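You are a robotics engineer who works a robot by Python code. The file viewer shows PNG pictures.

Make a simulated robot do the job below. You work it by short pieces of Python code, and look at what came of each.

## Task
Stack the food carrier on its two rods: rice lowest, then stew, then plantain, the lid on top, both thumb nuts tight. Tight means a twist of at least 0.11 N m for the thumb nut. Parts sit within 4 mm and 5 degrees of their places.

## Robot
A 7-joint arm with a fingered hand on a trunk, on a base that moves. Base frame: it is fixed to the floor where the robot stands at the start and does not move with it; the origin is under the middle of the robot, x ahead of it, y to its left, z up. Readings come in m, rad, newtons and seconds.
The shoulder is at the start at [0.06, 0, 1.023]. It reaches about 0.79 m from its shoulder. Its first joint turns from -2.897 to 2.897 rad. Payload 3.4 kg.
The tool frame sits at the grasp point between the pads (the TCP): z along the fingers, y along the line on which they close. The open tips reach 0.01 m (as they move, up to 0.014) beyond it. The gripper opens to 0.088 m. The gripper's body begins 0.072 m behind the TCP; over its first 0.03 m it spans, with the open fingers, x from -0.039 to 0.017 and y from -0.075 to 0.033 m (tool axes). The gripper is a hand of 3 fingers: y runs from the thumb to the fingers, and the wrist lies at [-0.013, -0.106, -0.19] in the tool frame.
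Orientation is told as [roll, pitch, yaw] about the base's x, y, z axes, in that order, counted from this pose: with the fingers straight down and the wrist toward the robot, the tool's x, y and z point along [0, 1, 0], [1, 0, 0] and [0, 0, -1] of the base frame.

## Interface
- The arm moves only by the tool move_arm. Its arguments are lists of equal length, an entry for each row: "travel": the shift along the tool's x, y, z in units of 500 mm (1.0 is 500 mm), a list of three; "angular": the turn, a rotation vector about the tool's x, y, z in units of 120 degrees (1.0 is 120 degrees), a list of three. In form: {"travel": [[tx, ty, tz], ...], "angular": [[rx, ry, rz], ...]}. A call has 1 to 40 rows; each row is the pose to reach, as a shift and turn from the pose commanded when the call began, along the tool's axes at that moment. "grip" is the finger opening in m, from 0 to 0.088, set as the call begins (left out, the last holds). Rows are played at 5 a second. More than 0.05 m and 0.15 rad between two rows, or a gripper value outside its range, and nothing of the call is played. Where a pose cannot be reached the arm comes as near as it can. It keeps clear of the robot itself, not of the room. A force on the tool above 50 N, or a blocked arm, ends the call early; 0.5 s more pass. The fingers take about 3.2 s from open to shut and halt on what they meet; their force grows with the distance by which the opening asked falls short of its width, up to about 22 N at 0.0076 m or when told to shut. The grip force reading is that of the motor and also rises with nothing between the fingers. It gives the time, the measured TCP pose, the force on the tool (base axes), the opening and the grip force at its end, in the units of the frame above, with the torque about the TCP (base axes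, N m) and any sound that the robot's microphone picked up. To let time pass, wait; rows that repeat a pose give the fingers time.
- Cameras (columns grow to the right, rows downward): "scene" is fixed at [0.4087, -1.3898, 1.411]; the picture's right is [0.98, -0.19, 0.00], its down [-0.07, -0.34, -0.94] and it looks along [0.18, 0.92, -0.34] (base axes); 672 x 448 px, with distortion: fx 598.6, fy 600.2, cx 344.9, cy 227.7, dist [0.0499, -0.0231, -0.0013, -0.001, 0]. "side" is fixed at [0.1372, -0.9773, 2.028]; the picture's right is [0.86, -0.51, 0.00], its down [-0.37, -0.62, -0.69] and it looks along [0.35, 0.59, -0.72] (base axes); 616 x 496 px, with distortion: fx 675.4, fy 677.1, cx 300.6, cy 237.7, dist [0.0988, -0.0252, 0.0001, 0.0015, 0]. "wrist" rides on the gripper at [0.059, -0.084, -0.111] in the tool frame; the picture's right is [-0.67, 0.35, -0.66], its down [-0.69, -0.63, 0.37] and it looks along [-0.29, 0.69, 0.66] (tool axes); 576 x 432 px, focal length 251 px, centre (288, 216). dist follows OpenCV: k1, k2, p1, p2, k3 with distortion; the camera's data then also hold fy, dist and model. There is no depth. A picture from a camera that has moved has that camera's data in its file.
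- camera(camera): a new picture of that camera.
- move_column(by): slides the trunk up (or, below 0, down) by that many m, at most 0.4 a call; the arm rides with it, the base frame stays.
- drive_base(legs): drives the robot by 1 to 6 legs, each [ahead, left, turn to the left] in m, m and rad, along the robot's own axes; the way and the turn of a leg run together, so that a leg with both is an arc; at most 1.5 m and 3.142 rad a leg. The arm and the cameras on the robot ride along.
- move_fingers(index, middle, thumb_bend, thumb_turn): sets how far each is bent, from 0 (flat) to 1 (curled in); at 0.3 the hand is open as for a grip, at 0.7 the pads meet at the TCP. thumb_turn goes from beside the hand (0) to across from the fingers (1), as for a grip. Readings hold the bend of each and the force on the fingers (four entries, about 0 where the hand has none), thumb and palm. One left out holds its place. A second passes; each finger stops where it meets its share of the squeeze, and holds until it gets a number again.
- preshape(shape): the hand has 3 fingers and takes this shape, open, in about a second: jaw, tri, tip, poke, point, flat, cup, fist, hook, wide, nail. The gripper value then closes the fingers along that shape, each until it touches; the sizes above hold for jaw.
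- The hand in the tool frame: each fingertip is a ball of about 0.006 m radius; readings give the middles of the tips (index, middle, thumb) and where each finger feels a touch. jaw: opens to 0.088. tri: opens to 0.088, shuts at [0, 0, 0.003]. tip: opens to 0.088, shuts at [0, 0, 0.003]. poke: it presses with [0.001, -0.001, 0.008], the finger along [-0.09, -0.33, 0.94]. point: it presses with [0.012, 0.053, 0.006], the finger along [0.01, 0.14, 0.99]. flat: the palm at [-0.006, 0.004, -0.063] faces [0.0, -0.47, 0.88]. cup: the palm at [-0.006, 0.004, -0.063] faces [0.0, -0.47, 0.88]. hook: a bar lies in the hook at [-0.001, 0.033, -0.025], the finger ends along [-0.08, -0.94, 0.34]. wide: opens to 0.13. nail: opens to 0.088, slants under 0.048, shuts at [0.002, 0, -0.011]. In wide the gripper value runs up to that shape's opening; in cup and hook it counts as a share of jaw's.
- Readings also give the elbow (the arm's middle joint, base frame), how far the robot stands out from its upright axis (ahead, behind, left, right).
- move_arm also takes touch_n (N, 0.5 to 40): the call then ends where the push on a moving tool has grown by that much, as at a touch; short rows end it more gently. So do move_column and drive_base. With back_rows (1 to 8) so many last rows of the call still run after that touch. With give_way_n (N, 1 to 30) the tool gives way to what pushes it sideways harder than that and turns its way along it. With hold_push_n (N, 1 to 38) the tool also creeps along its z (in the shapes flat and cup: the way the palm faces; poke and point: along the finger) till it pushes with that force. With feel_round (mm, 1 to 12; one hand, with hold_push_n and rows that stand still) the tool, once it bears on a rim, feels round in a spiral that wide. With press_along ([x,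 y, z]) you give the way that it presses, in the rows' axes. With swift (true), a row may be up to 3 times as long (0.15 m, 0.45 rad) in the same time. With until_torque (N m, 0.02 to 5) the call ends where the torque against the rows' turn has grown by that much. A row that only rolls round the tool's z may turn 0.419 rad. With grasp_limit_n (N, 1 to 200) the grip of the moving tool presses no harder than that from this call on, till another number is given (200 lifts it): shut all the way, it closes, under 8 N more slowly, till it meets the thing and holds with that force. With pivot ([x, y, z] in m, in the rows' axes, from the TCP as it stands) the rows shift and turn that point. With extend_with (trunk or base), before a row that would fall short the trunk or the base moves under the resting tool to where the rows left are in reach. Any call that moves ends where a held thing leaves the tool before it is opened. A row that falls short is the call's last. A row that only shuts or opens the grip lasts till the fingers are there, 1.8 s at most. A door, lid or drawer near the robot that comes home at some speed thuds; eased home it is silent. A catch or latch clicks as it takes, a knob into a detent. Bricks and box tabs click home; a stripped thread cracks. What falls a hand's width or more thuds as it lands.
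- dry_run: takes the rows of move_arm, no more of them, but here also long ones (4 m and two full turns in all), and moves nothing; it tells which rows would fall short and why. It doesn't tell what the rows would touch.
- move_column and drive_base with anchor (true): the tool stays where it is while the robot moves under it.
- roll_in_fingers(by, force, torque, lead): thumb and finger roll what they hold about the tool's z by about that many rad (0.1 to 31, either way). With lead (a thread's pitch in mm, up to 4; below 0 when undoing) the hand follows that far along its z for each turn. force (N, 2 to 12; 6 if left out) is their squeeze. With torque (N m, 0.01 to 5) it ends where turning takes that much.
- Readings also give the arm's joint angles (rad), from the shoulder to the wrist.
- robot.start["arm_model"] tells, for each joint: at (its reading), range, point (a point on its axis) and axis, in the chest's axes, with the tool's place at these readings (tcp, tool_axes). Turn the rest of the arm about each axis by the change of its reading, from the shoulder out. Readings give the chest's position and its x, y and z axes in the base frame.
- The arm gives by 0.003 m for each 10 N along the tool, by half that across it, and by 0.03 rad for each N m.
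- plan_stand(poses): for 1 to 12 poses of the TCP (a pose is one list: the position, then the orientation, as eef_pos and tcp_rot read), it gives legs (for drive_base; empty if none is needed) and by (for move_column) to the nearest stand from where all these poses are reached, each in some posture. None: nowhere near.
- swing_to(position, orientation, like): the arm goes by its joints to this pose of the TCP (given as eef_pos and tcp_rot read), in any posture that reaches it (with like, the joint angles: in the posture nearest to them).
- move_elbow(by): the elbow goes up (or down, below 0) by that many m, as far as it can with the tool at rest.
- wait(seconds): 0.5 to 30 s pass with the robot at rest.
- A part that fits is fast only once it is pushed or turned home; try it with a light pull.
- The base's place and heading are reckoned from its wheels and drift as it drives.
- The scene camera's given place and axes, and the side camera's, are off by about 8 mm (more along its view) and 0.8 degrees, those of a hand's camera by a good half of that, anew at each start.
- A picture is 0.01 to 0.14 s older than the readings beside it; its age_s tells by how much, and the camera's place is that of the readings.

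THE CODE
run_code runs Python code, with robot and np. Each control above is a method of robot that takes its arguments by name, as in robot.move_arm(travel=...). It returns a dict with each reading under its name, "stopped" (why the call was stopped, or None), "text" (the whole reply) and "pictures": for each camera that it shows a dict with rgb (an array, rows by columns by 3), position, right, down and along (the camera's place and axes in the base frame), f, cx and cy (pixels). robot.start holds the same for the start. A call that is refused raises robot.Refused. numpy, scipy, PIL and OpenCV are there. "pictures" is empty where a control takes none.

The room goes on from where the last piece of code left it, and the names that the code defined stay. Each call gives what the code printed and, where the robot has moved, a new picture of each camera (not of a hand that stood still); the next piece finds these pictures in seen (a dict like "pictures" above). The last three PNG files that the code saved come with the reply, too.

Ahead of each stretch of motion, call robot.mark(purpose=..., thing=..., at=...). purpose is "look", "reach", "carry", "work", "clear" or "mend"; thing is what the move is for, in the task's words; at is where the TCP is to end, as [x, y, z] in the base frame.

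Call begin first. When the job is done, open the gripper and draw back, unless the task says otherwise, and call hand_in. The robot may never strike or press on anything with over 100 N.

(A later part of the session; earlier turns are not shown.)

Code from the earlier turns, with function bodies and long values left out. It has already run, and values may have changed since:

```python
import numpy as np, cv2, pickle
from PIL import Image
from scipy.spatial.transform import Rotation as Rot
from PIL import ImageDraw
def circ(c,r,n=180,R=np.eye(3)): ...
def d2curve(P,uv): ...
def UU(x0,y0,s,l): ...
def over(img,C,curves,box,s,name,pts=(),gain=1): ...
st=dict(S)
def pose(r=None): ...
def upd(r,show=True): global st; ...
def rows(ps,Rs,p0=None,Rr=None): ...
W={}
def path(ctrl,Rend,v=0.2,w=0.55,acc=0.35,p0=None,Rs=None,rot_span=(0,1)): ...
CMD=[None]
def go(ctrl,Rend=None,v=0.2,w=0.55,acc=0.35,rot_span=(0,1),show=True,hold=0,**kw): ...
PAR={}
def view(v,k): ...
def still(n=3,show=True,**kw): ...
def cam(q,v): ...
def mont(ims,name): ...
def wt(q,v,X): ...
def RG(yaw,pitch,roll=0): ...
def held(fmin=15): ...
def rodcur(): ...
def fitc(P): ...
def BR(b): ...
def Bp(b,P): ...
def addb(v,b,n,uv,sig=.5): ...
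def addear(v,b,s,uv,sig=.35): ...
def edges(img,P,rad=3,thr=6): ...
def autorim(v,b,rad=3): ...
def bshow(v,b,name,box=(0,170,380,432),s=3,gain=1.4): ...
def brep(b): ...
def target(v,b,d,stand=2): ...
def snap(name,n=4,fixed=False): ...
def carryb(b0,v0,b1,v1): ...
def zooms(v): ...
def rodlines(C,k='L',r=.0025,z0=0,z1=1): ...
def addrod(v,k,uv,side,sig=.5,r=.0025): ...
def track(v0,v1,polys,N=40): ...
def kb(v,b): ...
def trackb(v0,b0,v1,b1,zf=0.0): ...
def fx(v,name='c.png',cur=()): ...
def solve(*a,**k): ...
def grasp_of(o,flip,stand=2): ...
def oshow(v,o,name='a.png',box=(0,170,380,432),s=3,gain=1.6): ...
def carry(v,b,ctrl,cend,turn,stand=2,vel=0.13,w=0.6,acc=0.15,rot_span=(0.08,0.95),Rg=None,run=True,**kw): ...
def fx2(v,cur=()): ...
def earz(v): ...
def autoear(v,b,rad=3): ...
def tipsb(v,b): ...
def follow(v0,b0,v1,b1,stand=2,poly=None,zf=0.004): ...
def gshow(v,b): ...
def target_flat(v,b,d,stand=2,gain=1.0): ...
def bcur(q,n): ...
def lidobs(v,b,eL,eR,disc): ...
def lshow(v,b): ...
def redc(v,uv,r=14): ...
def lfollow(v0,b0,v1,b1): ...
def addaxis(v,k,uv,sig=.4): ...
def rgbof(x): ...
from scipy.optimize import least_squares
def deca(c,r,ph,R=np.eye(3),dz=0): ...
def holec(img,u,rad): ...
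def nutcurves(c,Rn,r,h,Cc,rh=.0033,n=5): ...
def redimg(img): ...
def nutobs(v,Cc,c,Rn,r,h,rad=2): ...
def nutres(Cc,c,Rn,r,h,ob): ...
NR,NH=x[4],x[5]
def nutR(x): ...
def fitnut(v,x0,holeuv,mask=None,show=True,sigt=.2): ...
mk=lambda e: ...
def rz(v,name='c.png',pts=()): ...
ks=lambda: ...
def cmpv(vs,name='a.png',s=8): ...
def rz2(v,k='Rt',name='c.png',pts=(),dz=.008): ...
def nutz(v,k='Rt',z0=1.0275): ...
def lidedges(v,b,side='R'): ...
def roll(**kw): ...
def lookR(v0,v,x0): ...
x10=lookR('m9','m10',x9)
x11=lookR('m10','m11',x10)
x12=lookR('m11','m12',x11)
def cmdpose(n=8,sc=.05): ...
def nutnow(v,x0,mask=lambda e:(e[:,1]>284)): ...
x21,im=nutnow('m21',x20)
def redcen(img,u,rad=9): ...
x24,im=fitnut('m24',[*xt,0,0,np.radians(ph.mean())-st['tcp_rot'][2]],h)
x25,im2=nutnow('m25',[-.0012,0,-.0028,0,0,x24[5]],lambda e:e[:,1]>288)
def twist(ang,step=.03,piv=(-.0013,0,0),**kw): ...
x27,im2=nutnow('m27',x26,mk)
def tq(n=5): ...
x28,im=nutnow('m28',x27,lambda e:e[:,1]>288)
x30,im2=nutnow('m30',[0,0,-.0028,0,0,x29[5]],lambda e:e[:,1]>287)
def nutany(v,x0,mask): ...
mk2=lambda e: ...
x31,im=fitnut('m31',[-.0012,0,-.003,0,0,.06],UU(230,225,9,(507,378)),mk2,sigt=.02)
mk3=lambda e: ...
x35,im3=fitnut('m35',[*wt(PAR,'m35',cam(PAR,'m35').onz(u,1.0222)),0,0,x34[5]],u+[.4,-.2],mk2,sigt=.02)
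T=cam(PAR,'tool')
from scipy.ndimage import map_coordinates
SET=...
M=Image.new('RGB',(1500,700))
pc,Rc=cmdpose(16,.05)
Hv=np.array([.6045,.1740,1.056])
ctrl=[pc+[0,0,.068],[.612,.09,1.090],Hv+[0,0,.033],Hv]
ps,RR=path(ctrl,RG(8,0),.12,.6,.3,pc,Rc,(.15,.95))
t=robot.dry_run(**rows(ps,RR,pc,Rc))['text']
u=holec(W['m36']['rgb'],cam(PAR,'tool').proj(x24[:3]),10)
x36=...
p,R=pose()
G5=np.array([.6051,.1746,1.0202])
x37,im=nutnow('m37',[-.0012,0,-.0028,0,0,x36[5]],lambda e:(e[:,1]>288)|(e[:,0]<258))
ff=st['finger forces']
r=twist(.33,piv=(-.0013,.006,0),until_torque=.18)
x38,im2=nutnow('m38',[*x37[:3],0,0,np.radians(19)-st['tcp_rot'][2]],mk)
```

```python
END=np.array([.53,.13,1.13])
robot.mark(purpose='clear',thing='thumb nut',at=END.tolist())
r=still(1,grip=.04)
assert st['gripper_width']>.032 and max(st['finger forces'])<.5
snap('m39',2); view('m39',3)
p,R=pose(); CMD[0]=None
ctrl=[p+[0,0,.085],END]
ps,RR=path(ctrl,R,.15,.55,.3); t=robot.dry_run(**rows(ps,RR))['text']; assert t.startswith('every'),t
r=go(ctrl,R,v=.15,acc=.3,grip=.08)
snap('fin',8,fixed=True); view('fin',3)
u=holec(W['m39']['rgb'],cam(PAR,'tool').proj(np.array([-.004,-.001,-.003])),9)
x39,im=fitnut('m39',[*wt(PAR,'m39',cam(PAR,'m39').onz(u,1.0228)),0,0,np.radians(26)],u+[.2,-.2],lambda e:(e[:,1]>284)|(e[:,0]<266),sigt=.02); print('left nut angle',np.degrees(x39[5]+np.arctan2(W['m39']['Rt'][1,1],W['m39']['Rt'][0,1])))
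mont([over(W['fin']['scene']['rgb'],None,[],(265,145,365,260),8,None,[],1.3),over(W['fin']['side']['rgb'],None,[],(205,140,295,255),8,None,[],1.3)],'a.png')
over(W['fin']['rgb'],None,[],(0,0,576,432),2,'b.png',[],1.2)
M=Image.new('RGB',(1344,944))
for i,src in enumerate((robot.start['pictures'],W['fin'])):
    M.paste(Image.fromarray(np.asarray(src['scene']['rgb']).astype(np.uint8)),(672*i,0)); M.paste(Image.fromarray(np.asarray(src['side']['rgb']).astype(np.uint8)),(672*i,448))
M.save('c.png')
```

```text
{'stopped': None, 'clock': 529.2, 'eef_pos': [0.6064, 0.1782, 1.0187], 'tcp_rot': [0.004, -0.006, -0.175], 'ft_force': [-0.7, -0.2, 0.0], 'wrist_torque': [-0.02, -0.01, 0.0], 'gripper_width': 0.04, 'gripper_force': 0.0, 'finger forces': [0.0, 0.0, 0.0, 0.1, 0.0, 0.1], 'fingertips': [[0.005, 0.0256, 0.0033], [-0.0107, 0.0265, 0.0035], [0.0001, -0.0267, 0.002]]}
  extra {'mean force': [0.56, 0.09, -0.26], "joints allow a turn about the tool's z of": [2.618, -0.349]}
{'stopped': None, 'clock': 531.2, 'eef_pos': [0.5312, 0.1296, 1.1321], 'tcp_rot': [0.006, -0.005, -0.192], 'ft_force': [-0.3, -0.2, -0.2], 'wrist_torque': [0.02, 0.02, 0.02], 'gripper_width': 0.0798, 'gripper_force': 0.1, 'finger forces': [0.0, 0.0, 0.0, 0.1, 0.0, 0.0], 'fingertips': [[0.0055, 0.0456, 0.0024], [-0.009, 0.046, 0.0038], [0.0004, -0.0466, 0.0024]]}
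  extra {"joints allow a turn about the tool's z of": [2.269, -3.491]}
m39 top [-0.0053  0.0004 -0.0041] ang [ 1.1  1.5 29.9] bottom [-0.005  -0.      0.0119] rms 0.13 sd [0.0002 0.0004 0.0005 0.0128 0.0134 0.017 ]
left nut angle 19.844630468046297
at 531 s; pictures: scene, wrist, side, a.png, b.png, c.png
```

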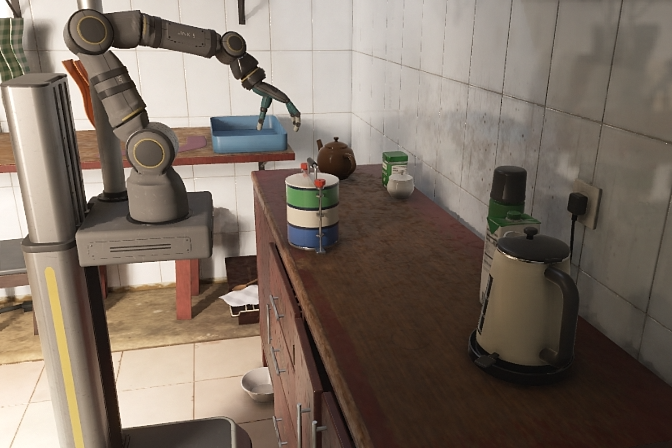

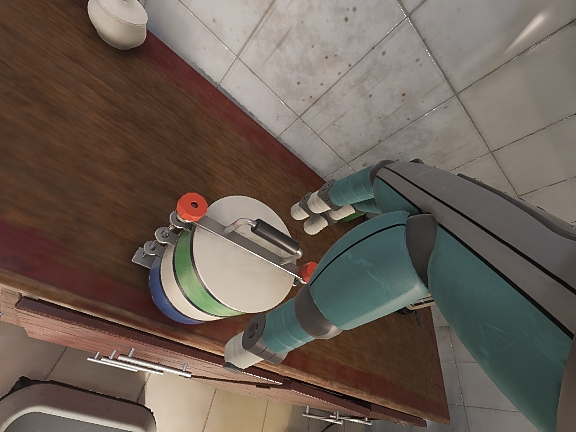

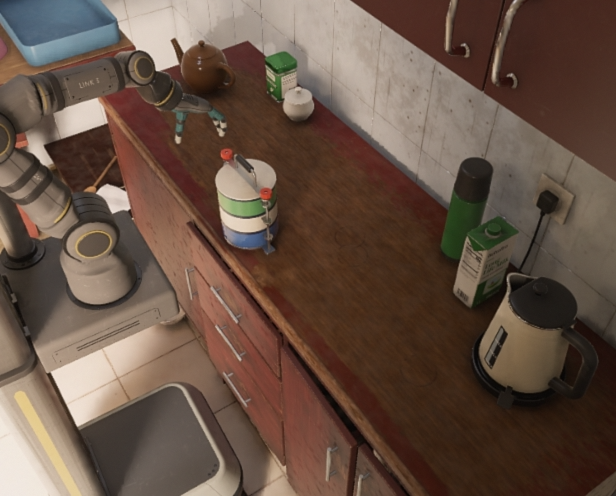

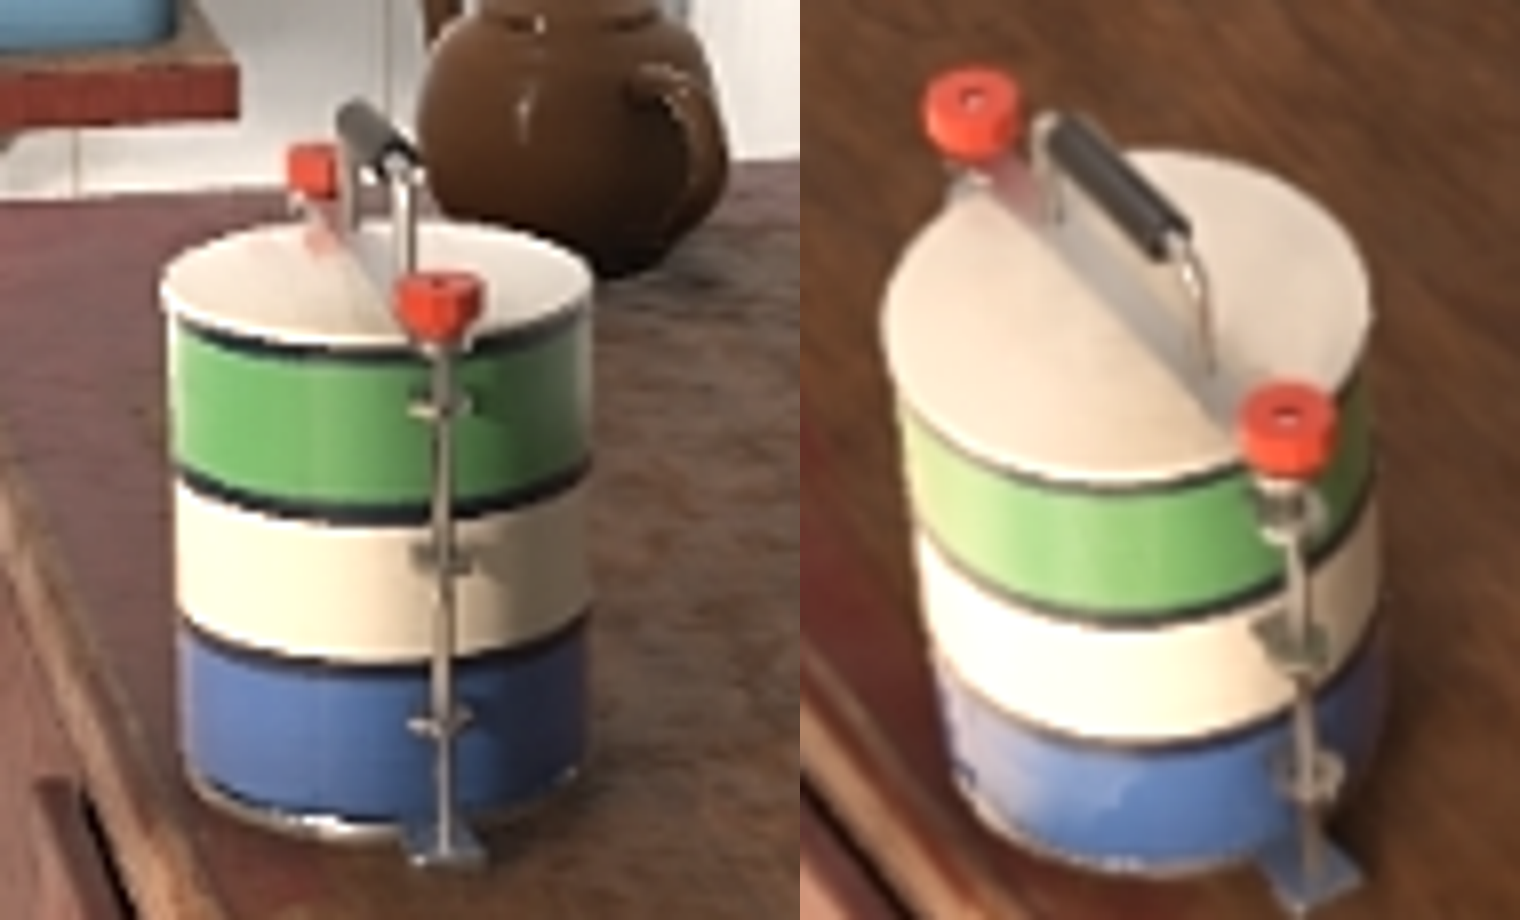

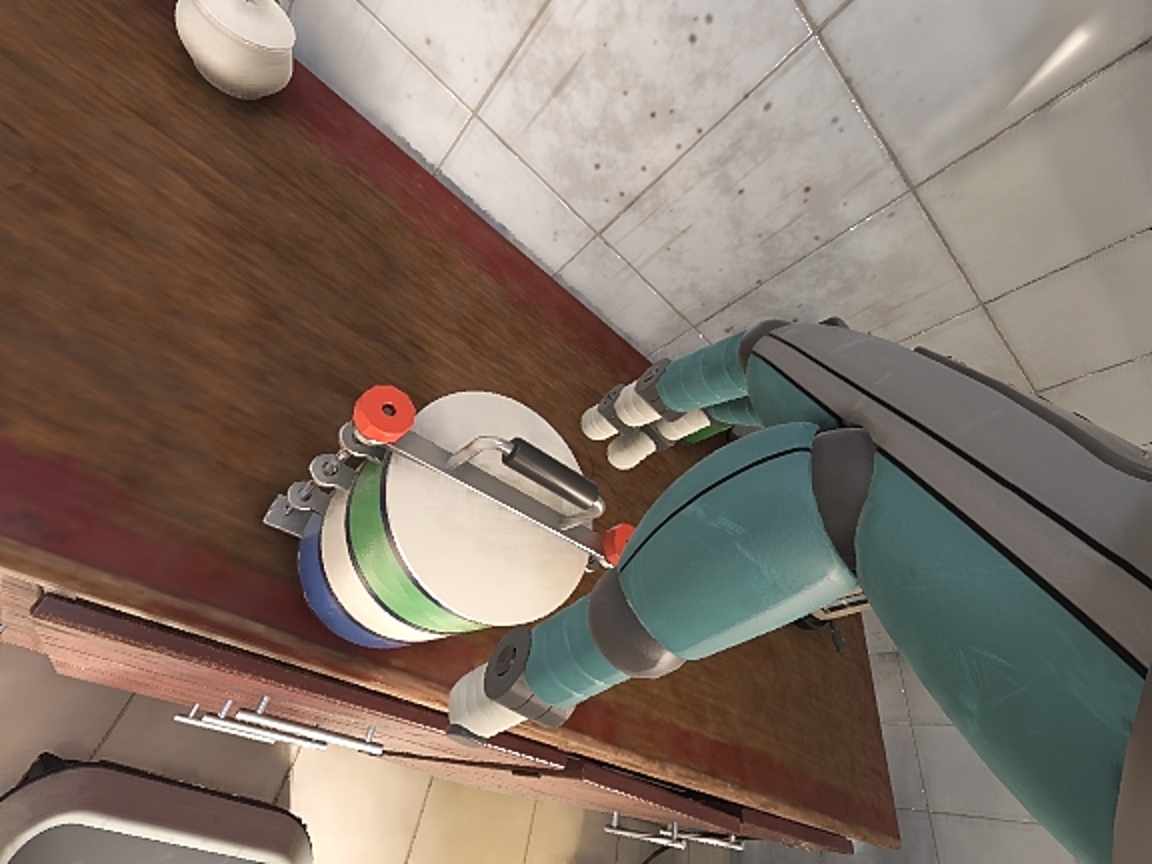

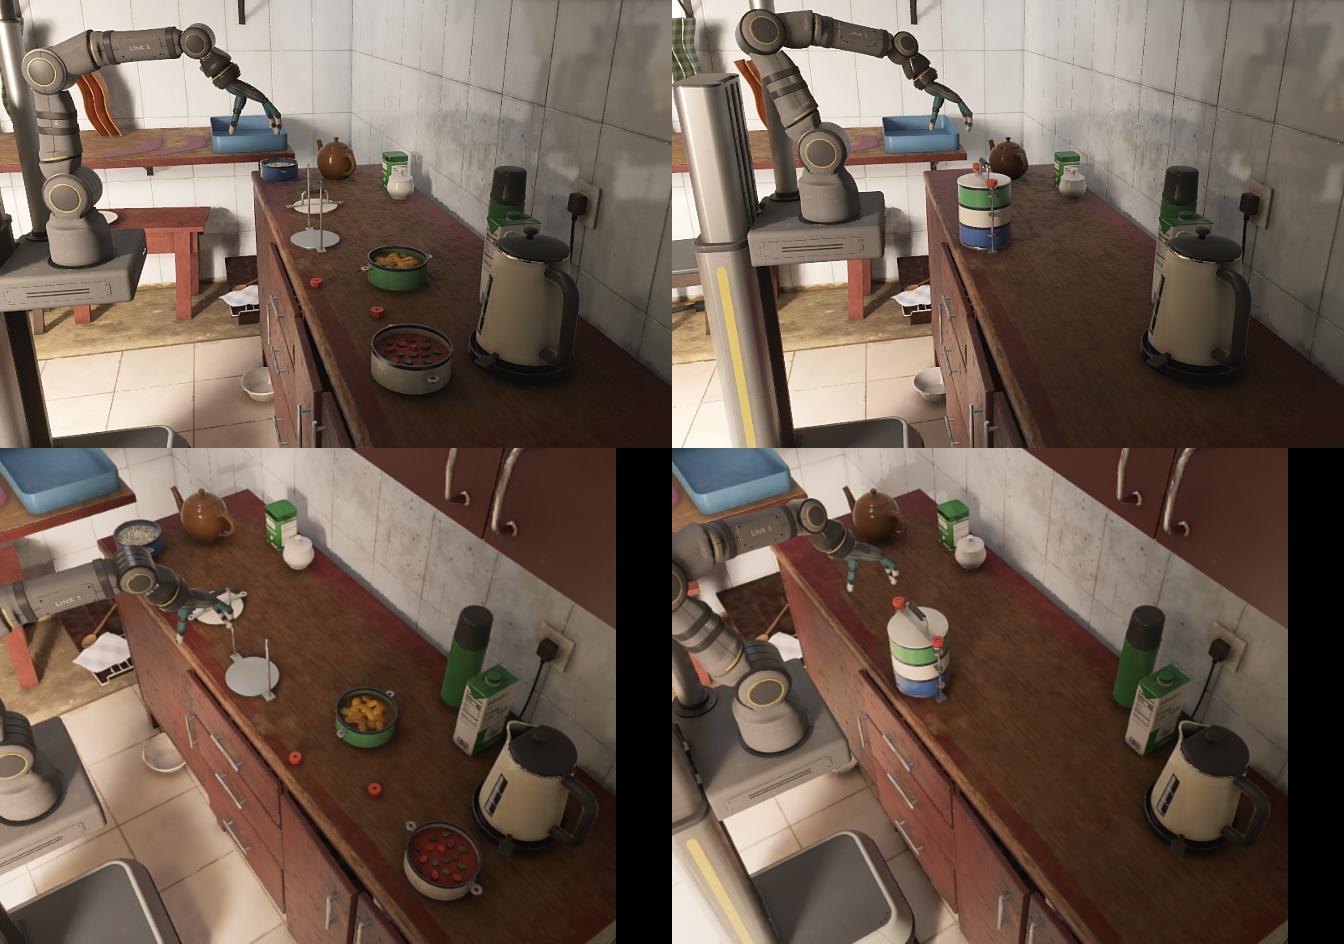

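```python
C=cam(PAR,'fin'); Cs=cam(PAR,'side'); Cc=cam(PAR,'scene')
Ln=Cs.onz(UU(205,140,8,(973-800,99)),1.0228); Rn=Cs.onz(UU(205,140,8,(1288-800,414)),1.0228); c=(Ln+Rn)/2
yaw=np.arctan2(*(Ln-Rn)[1::-1]); print(Ln,Rn,'shift mm',1e3*(c[:2]-PAR['rod'][:2]),'turn',np.degrees(yaw-PAR['rod'][2]))
b=np.array([c[0],c[1],1.0074,0,0,yaw]); D=bcur(PAR,'disc')
views=[(C,W['fin']['rgb']),(Cs,W['fin']['side']['rgb']),(Cc,W['fin']['scene']['rgb'])]
for it in range(3):
    E=[edges(im,K.proj(Bp(b,D)),2,50) for K,im in views]; E=[e[~np.isnan(e[:,0])] for e in E]
    o=least_squares(lambda x:np.concatenate([d2curve(K.proj(Bp(np.r_[x,yaw],D)),e) for (K,im),e in zip(views,E)]),b[:5],x_scale=1e-3,loss='soft_l1',f_scale=.3); b=np.r_[o.x,yaw]
print('lid off centre mm',1e3*(b[:2]-c[:2]),'z',b[2],'tilt deg',np.degrees(b[3:5]))
rims=[circ([c[0],c[1],z+PAR['H'][0]-PAR['he'][0]],PAR['Ro'][0]) for z in(.883,.935,.987)]
over(W['fin']['scene']['rgb'],Cc,rims,(275,150,355,260),10,'a.png',[],1.3)
```

```text
[0.6039 0.174  1.0228] [0.6185 0.0087 1.0228] shift mm [-5.1104 -1.1096] turn 2.2988977481856168
lid off centre mm [-3.2028 -0.3009] z 1.0066396293474547 tilt deg [-0.8638 -0.6374]
at 531 s; pictures: a.png
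```

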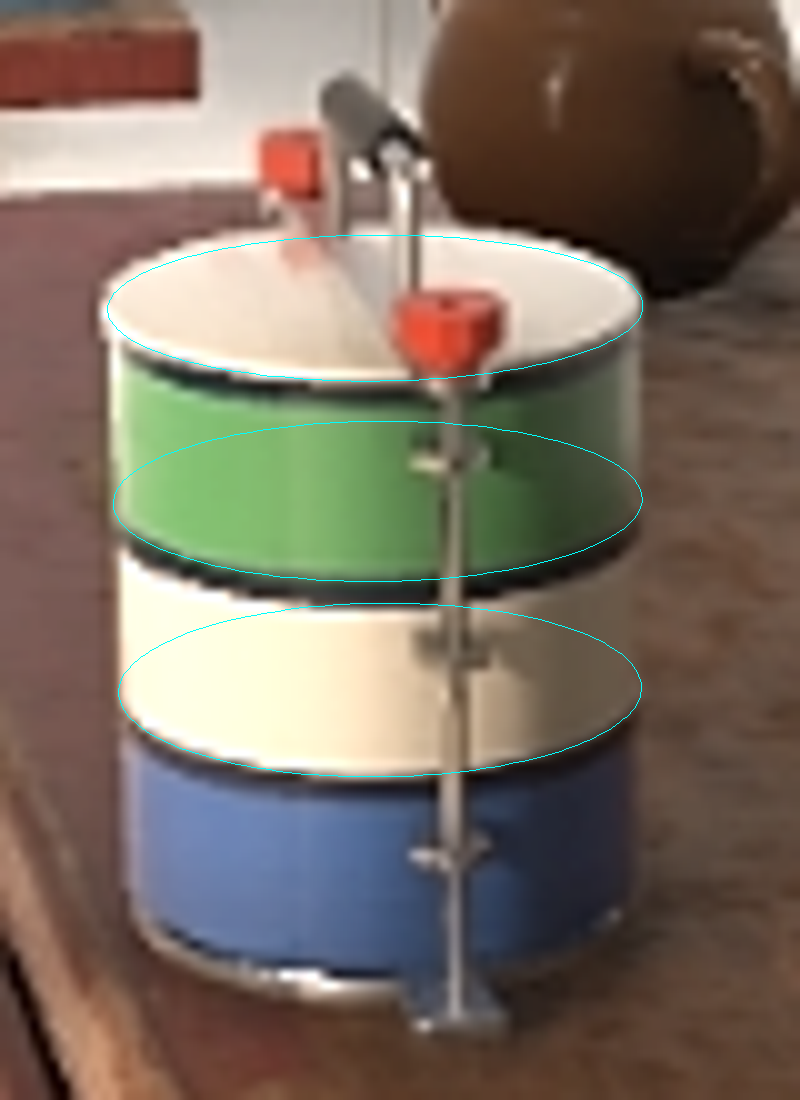

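```python
VS=['m31','m35','m36','fin']
ims=[];HO={}
for v in VS:
    K=cam(PAR,v)
    for nm,X in(('L',np.array([.6023,.1744,1.0228])),('R',np.array([.6185,.0087,1.0228]))):
        u=K.proj(X)
        if v=='fin' and nm=='R': continue
        u0=redcen(W[v]['rgb'],u,30); rad=max(3.2,251*.0046/((X-K.t)@K.R[:,2]))
        g=W[v]['rgb'][...,0].astype(float); x0,y0=int(u[0])-5,int(u[1])-5
        sm=cv2.GaussianBlur(g,(0,0),1.5)[y0:y0+11,x0:x0+11]; j=np.unravel_index(sm.argmin(),sm.shape)
        u=holec(W[v]['rgb'],np.array([x0+j[1]+.5,y0+j[0]+.5]),rad); HO[v,nm]=u
        x0,y0=int(u[0])-12,int(u[1])-12; im=over(W[v]['rgb'],K,[],(x0,y0,x0+24,y0+24),9,None,[K.onz(u,1.0228)],1.2); ims.append(im)
mont(ims,'b.png')
x=np.r_[.6104,.0916,1.668,1.0228, .609,.0916,1.0072,0,0, np.zeros(6*len(VS))]
def unp(x):
    q={**PAR,**{'e_'+v:x[9+6*i:15+6*i] for i,v in enumerate(VS)}}; d=PAR['a'][0]*np.array([np.cos(x[2]),np.sin(x[2]),0]); c=np.array([x[0],x[1],x[3]])
    return {v:cam(q,v) for v in VS},{'L':c+d,'R':c-d},Bp(np.r_[x[4:9],x[2]],D)
def f1(x,E):
    K,N,Dw=unp(x)
    return np.concatenate([(K[v].proj(N[n])-u)/.3 for (v,n),u in HO.items()]+[d2curve(K[v].proj(Dw),e)/.7 for v,e in E.items()]+[x[9:]/np.tile([.0007]*3+[.002]*3,len(VS)),[(x[3]-1.0228)/.0007,(x[3]-x[6]-.0155)/.0007],(x[4:6]-x[:2])/.01,x[7:9]/.1])
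x=least_squares(f1,x,args=({},),x_scale=1e-3).x; x[4]-=.0018
for it in range(3):
    K,N,Dw=unp(x); E={}
    for v in VS:
        P=K[v].proj(Dw); e=edges(W[v]['rgb'],P,2.5,70); ins=K[v].proj(Dw+(Dw.mean(0)-Dw)*.06).astype(int).clip(0,[575,431]); col=W[v]['rgb'][ins[:,1],ins[:,0]].astype(int)
        ok=~np.isnan(e[:,0])&(col[:,0]>140)&(col[:,1]>130)&(np.abs(D[:,1])>.02); E[v]=e[ok][::2]
    o=least_squares(f1,x,args=(E,),x_scale=1e-3,loss='soft_l1'); x=o.x
print('carrier',x[:4],'turn',np.degrees(x[2]-PAR['rod'][2]),'lid off mm',1e3*(x[4:6]-x[:2]),'z',x[6],'tilt',np.degrees(x[7:9]),'rms',o.fun.std(),{v:len(e) for v,e in E.items()})
```

```text
carrier [0.6092 0.0907 1.6562 1.0236] turn 2.1251058743178444 lid off mm [-0.3483 -0.8283] z 1.0057407217277519 tilt [-1.3309  0.5632] rms 3.439539454829033 {'m31': 17, 'm35': 4, 'm36': 14, 'fin': 46}
at 531 s; pictures: b.png
```

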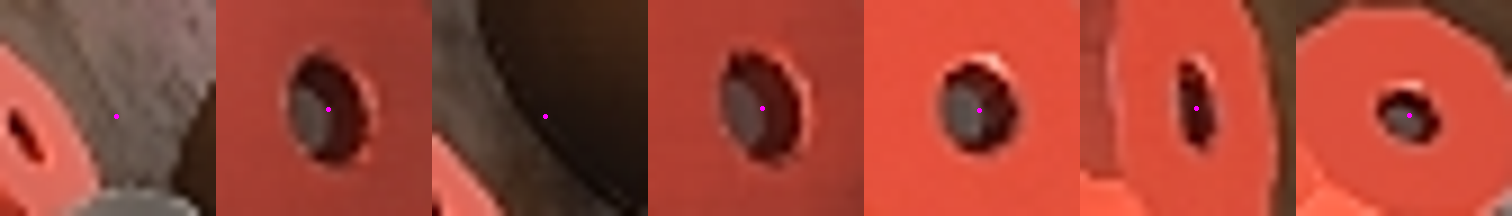

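```python
HO['m31','L']=holec(W['m31']['rgb'],np.array([331.5,125.5]),3.5); HO['m35','L']=holec(W['m35']['rgb'],np.array([285.,78.]),3.5); print(HO['m31','L'],HO['m35','L'])
x=np.r_[.6104,.0916,1.668,1.0228, .609,.0916,1.0072,0,0, np.zeros(6*len(VS))]
x=least_squares(f1,x,args=({},),x_scale=1e-3).x; x[4]-=.0015
for it in range(4):
    K,N,Dw=unp(x); E={}
    for v in VS:
        P=K[v].proj(Dw); e=edges(W[v]['rgb'],P,2.5,70); ins=K[v].proj(Dw+(Dw.mean(0)-Dw)*.06).astype(int).clip(0,[575,431]); col=W[v]['rgb'][ins[:,1],ins[:,0]].astype(int)
        ok=~np.isnan(e[:,0])&(col[:,0]>140)&(col[:,1]>130)&(np.abs(D[:,1])>.02); E[v]=e[ok][::2]
    o=least_squares(f1,x,args=(E,),x_scale=1e-3,loss='soft_l1'); x=o.x
print('carrier',x[:4],'turn',np.degrees(x[2]-PAR['rod'][2]),'lid off mm',1e3*(x[4:6]-x[:2]),'z',x[6],'tilt',np.degrees(x[7:9]),'rms',o.fun.std(),{v:len(e) for v,e in E.items()})
K,N,Dw=unp(x); mont([over(W['m35']['rgb'],K['m35'],[Dw],(110,55,340,325),3.3,None,list(N.values())),over(W['fin']['rgb'],K['fin'],[Dw],(125,170,335,340),3.6,None,list(N.values()))],'a.png')
```

```text
[332.5927 124.9855] [285.4666  77.5734]
carrier [0.6102 0.091  1.6654 1.023 ] turn 2.6479139679776376 lid off mm [-1.2929 -0.4033] z 1.0062363781695003 tilt [-0.864  -0.7232] rms 0.6307957240185889 {'m31': 28, 'm35': 31, 'm36': 14, 'fin': 45}
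at 531 s; pictures: a.png
```

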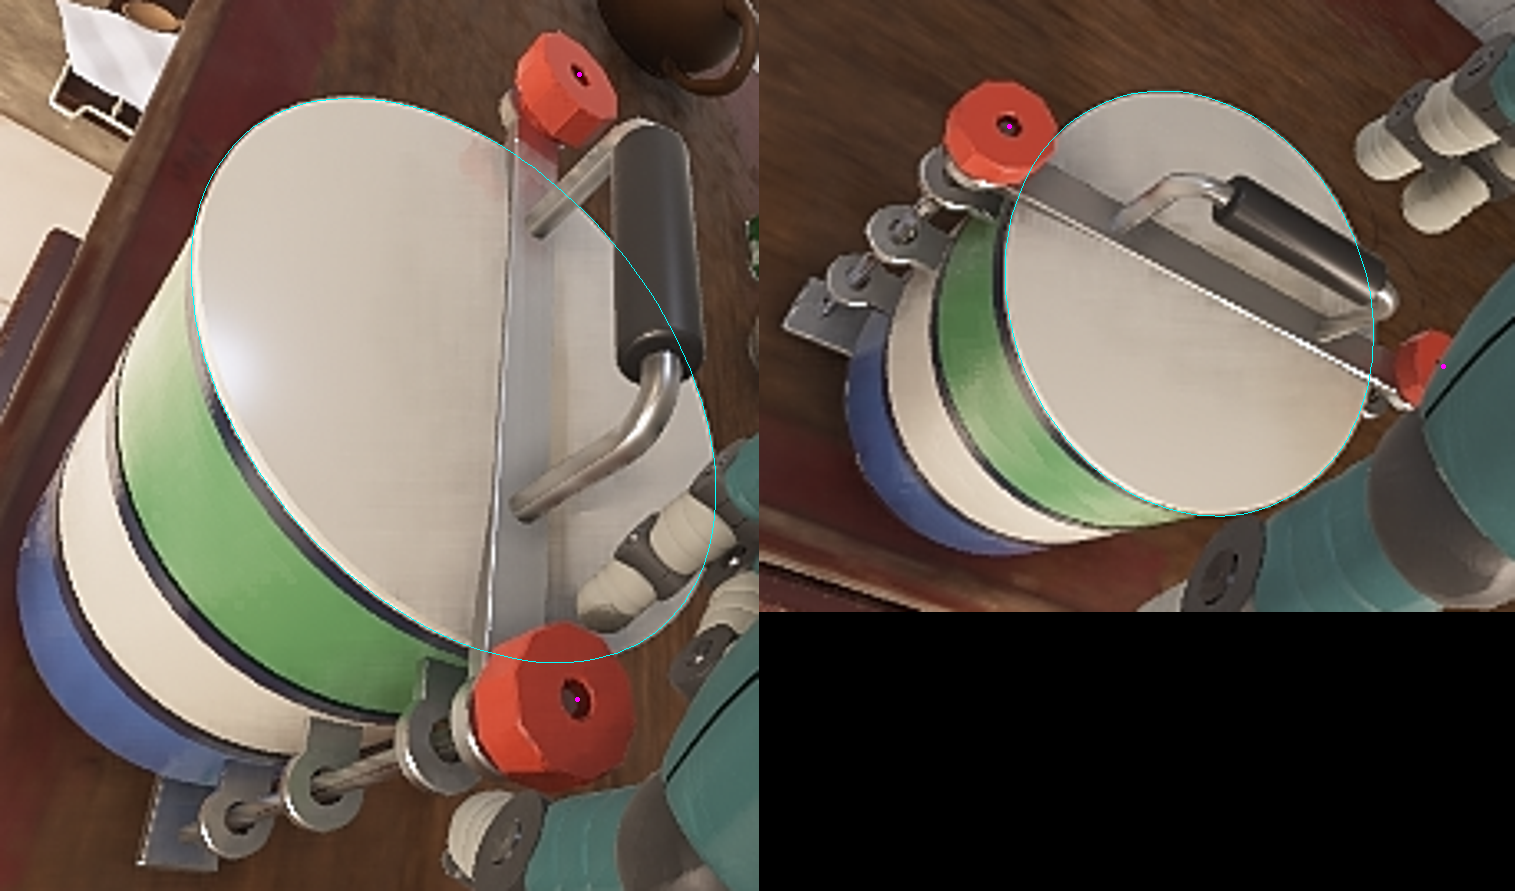

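Request:
hand_in()

```text
Handed in.
```

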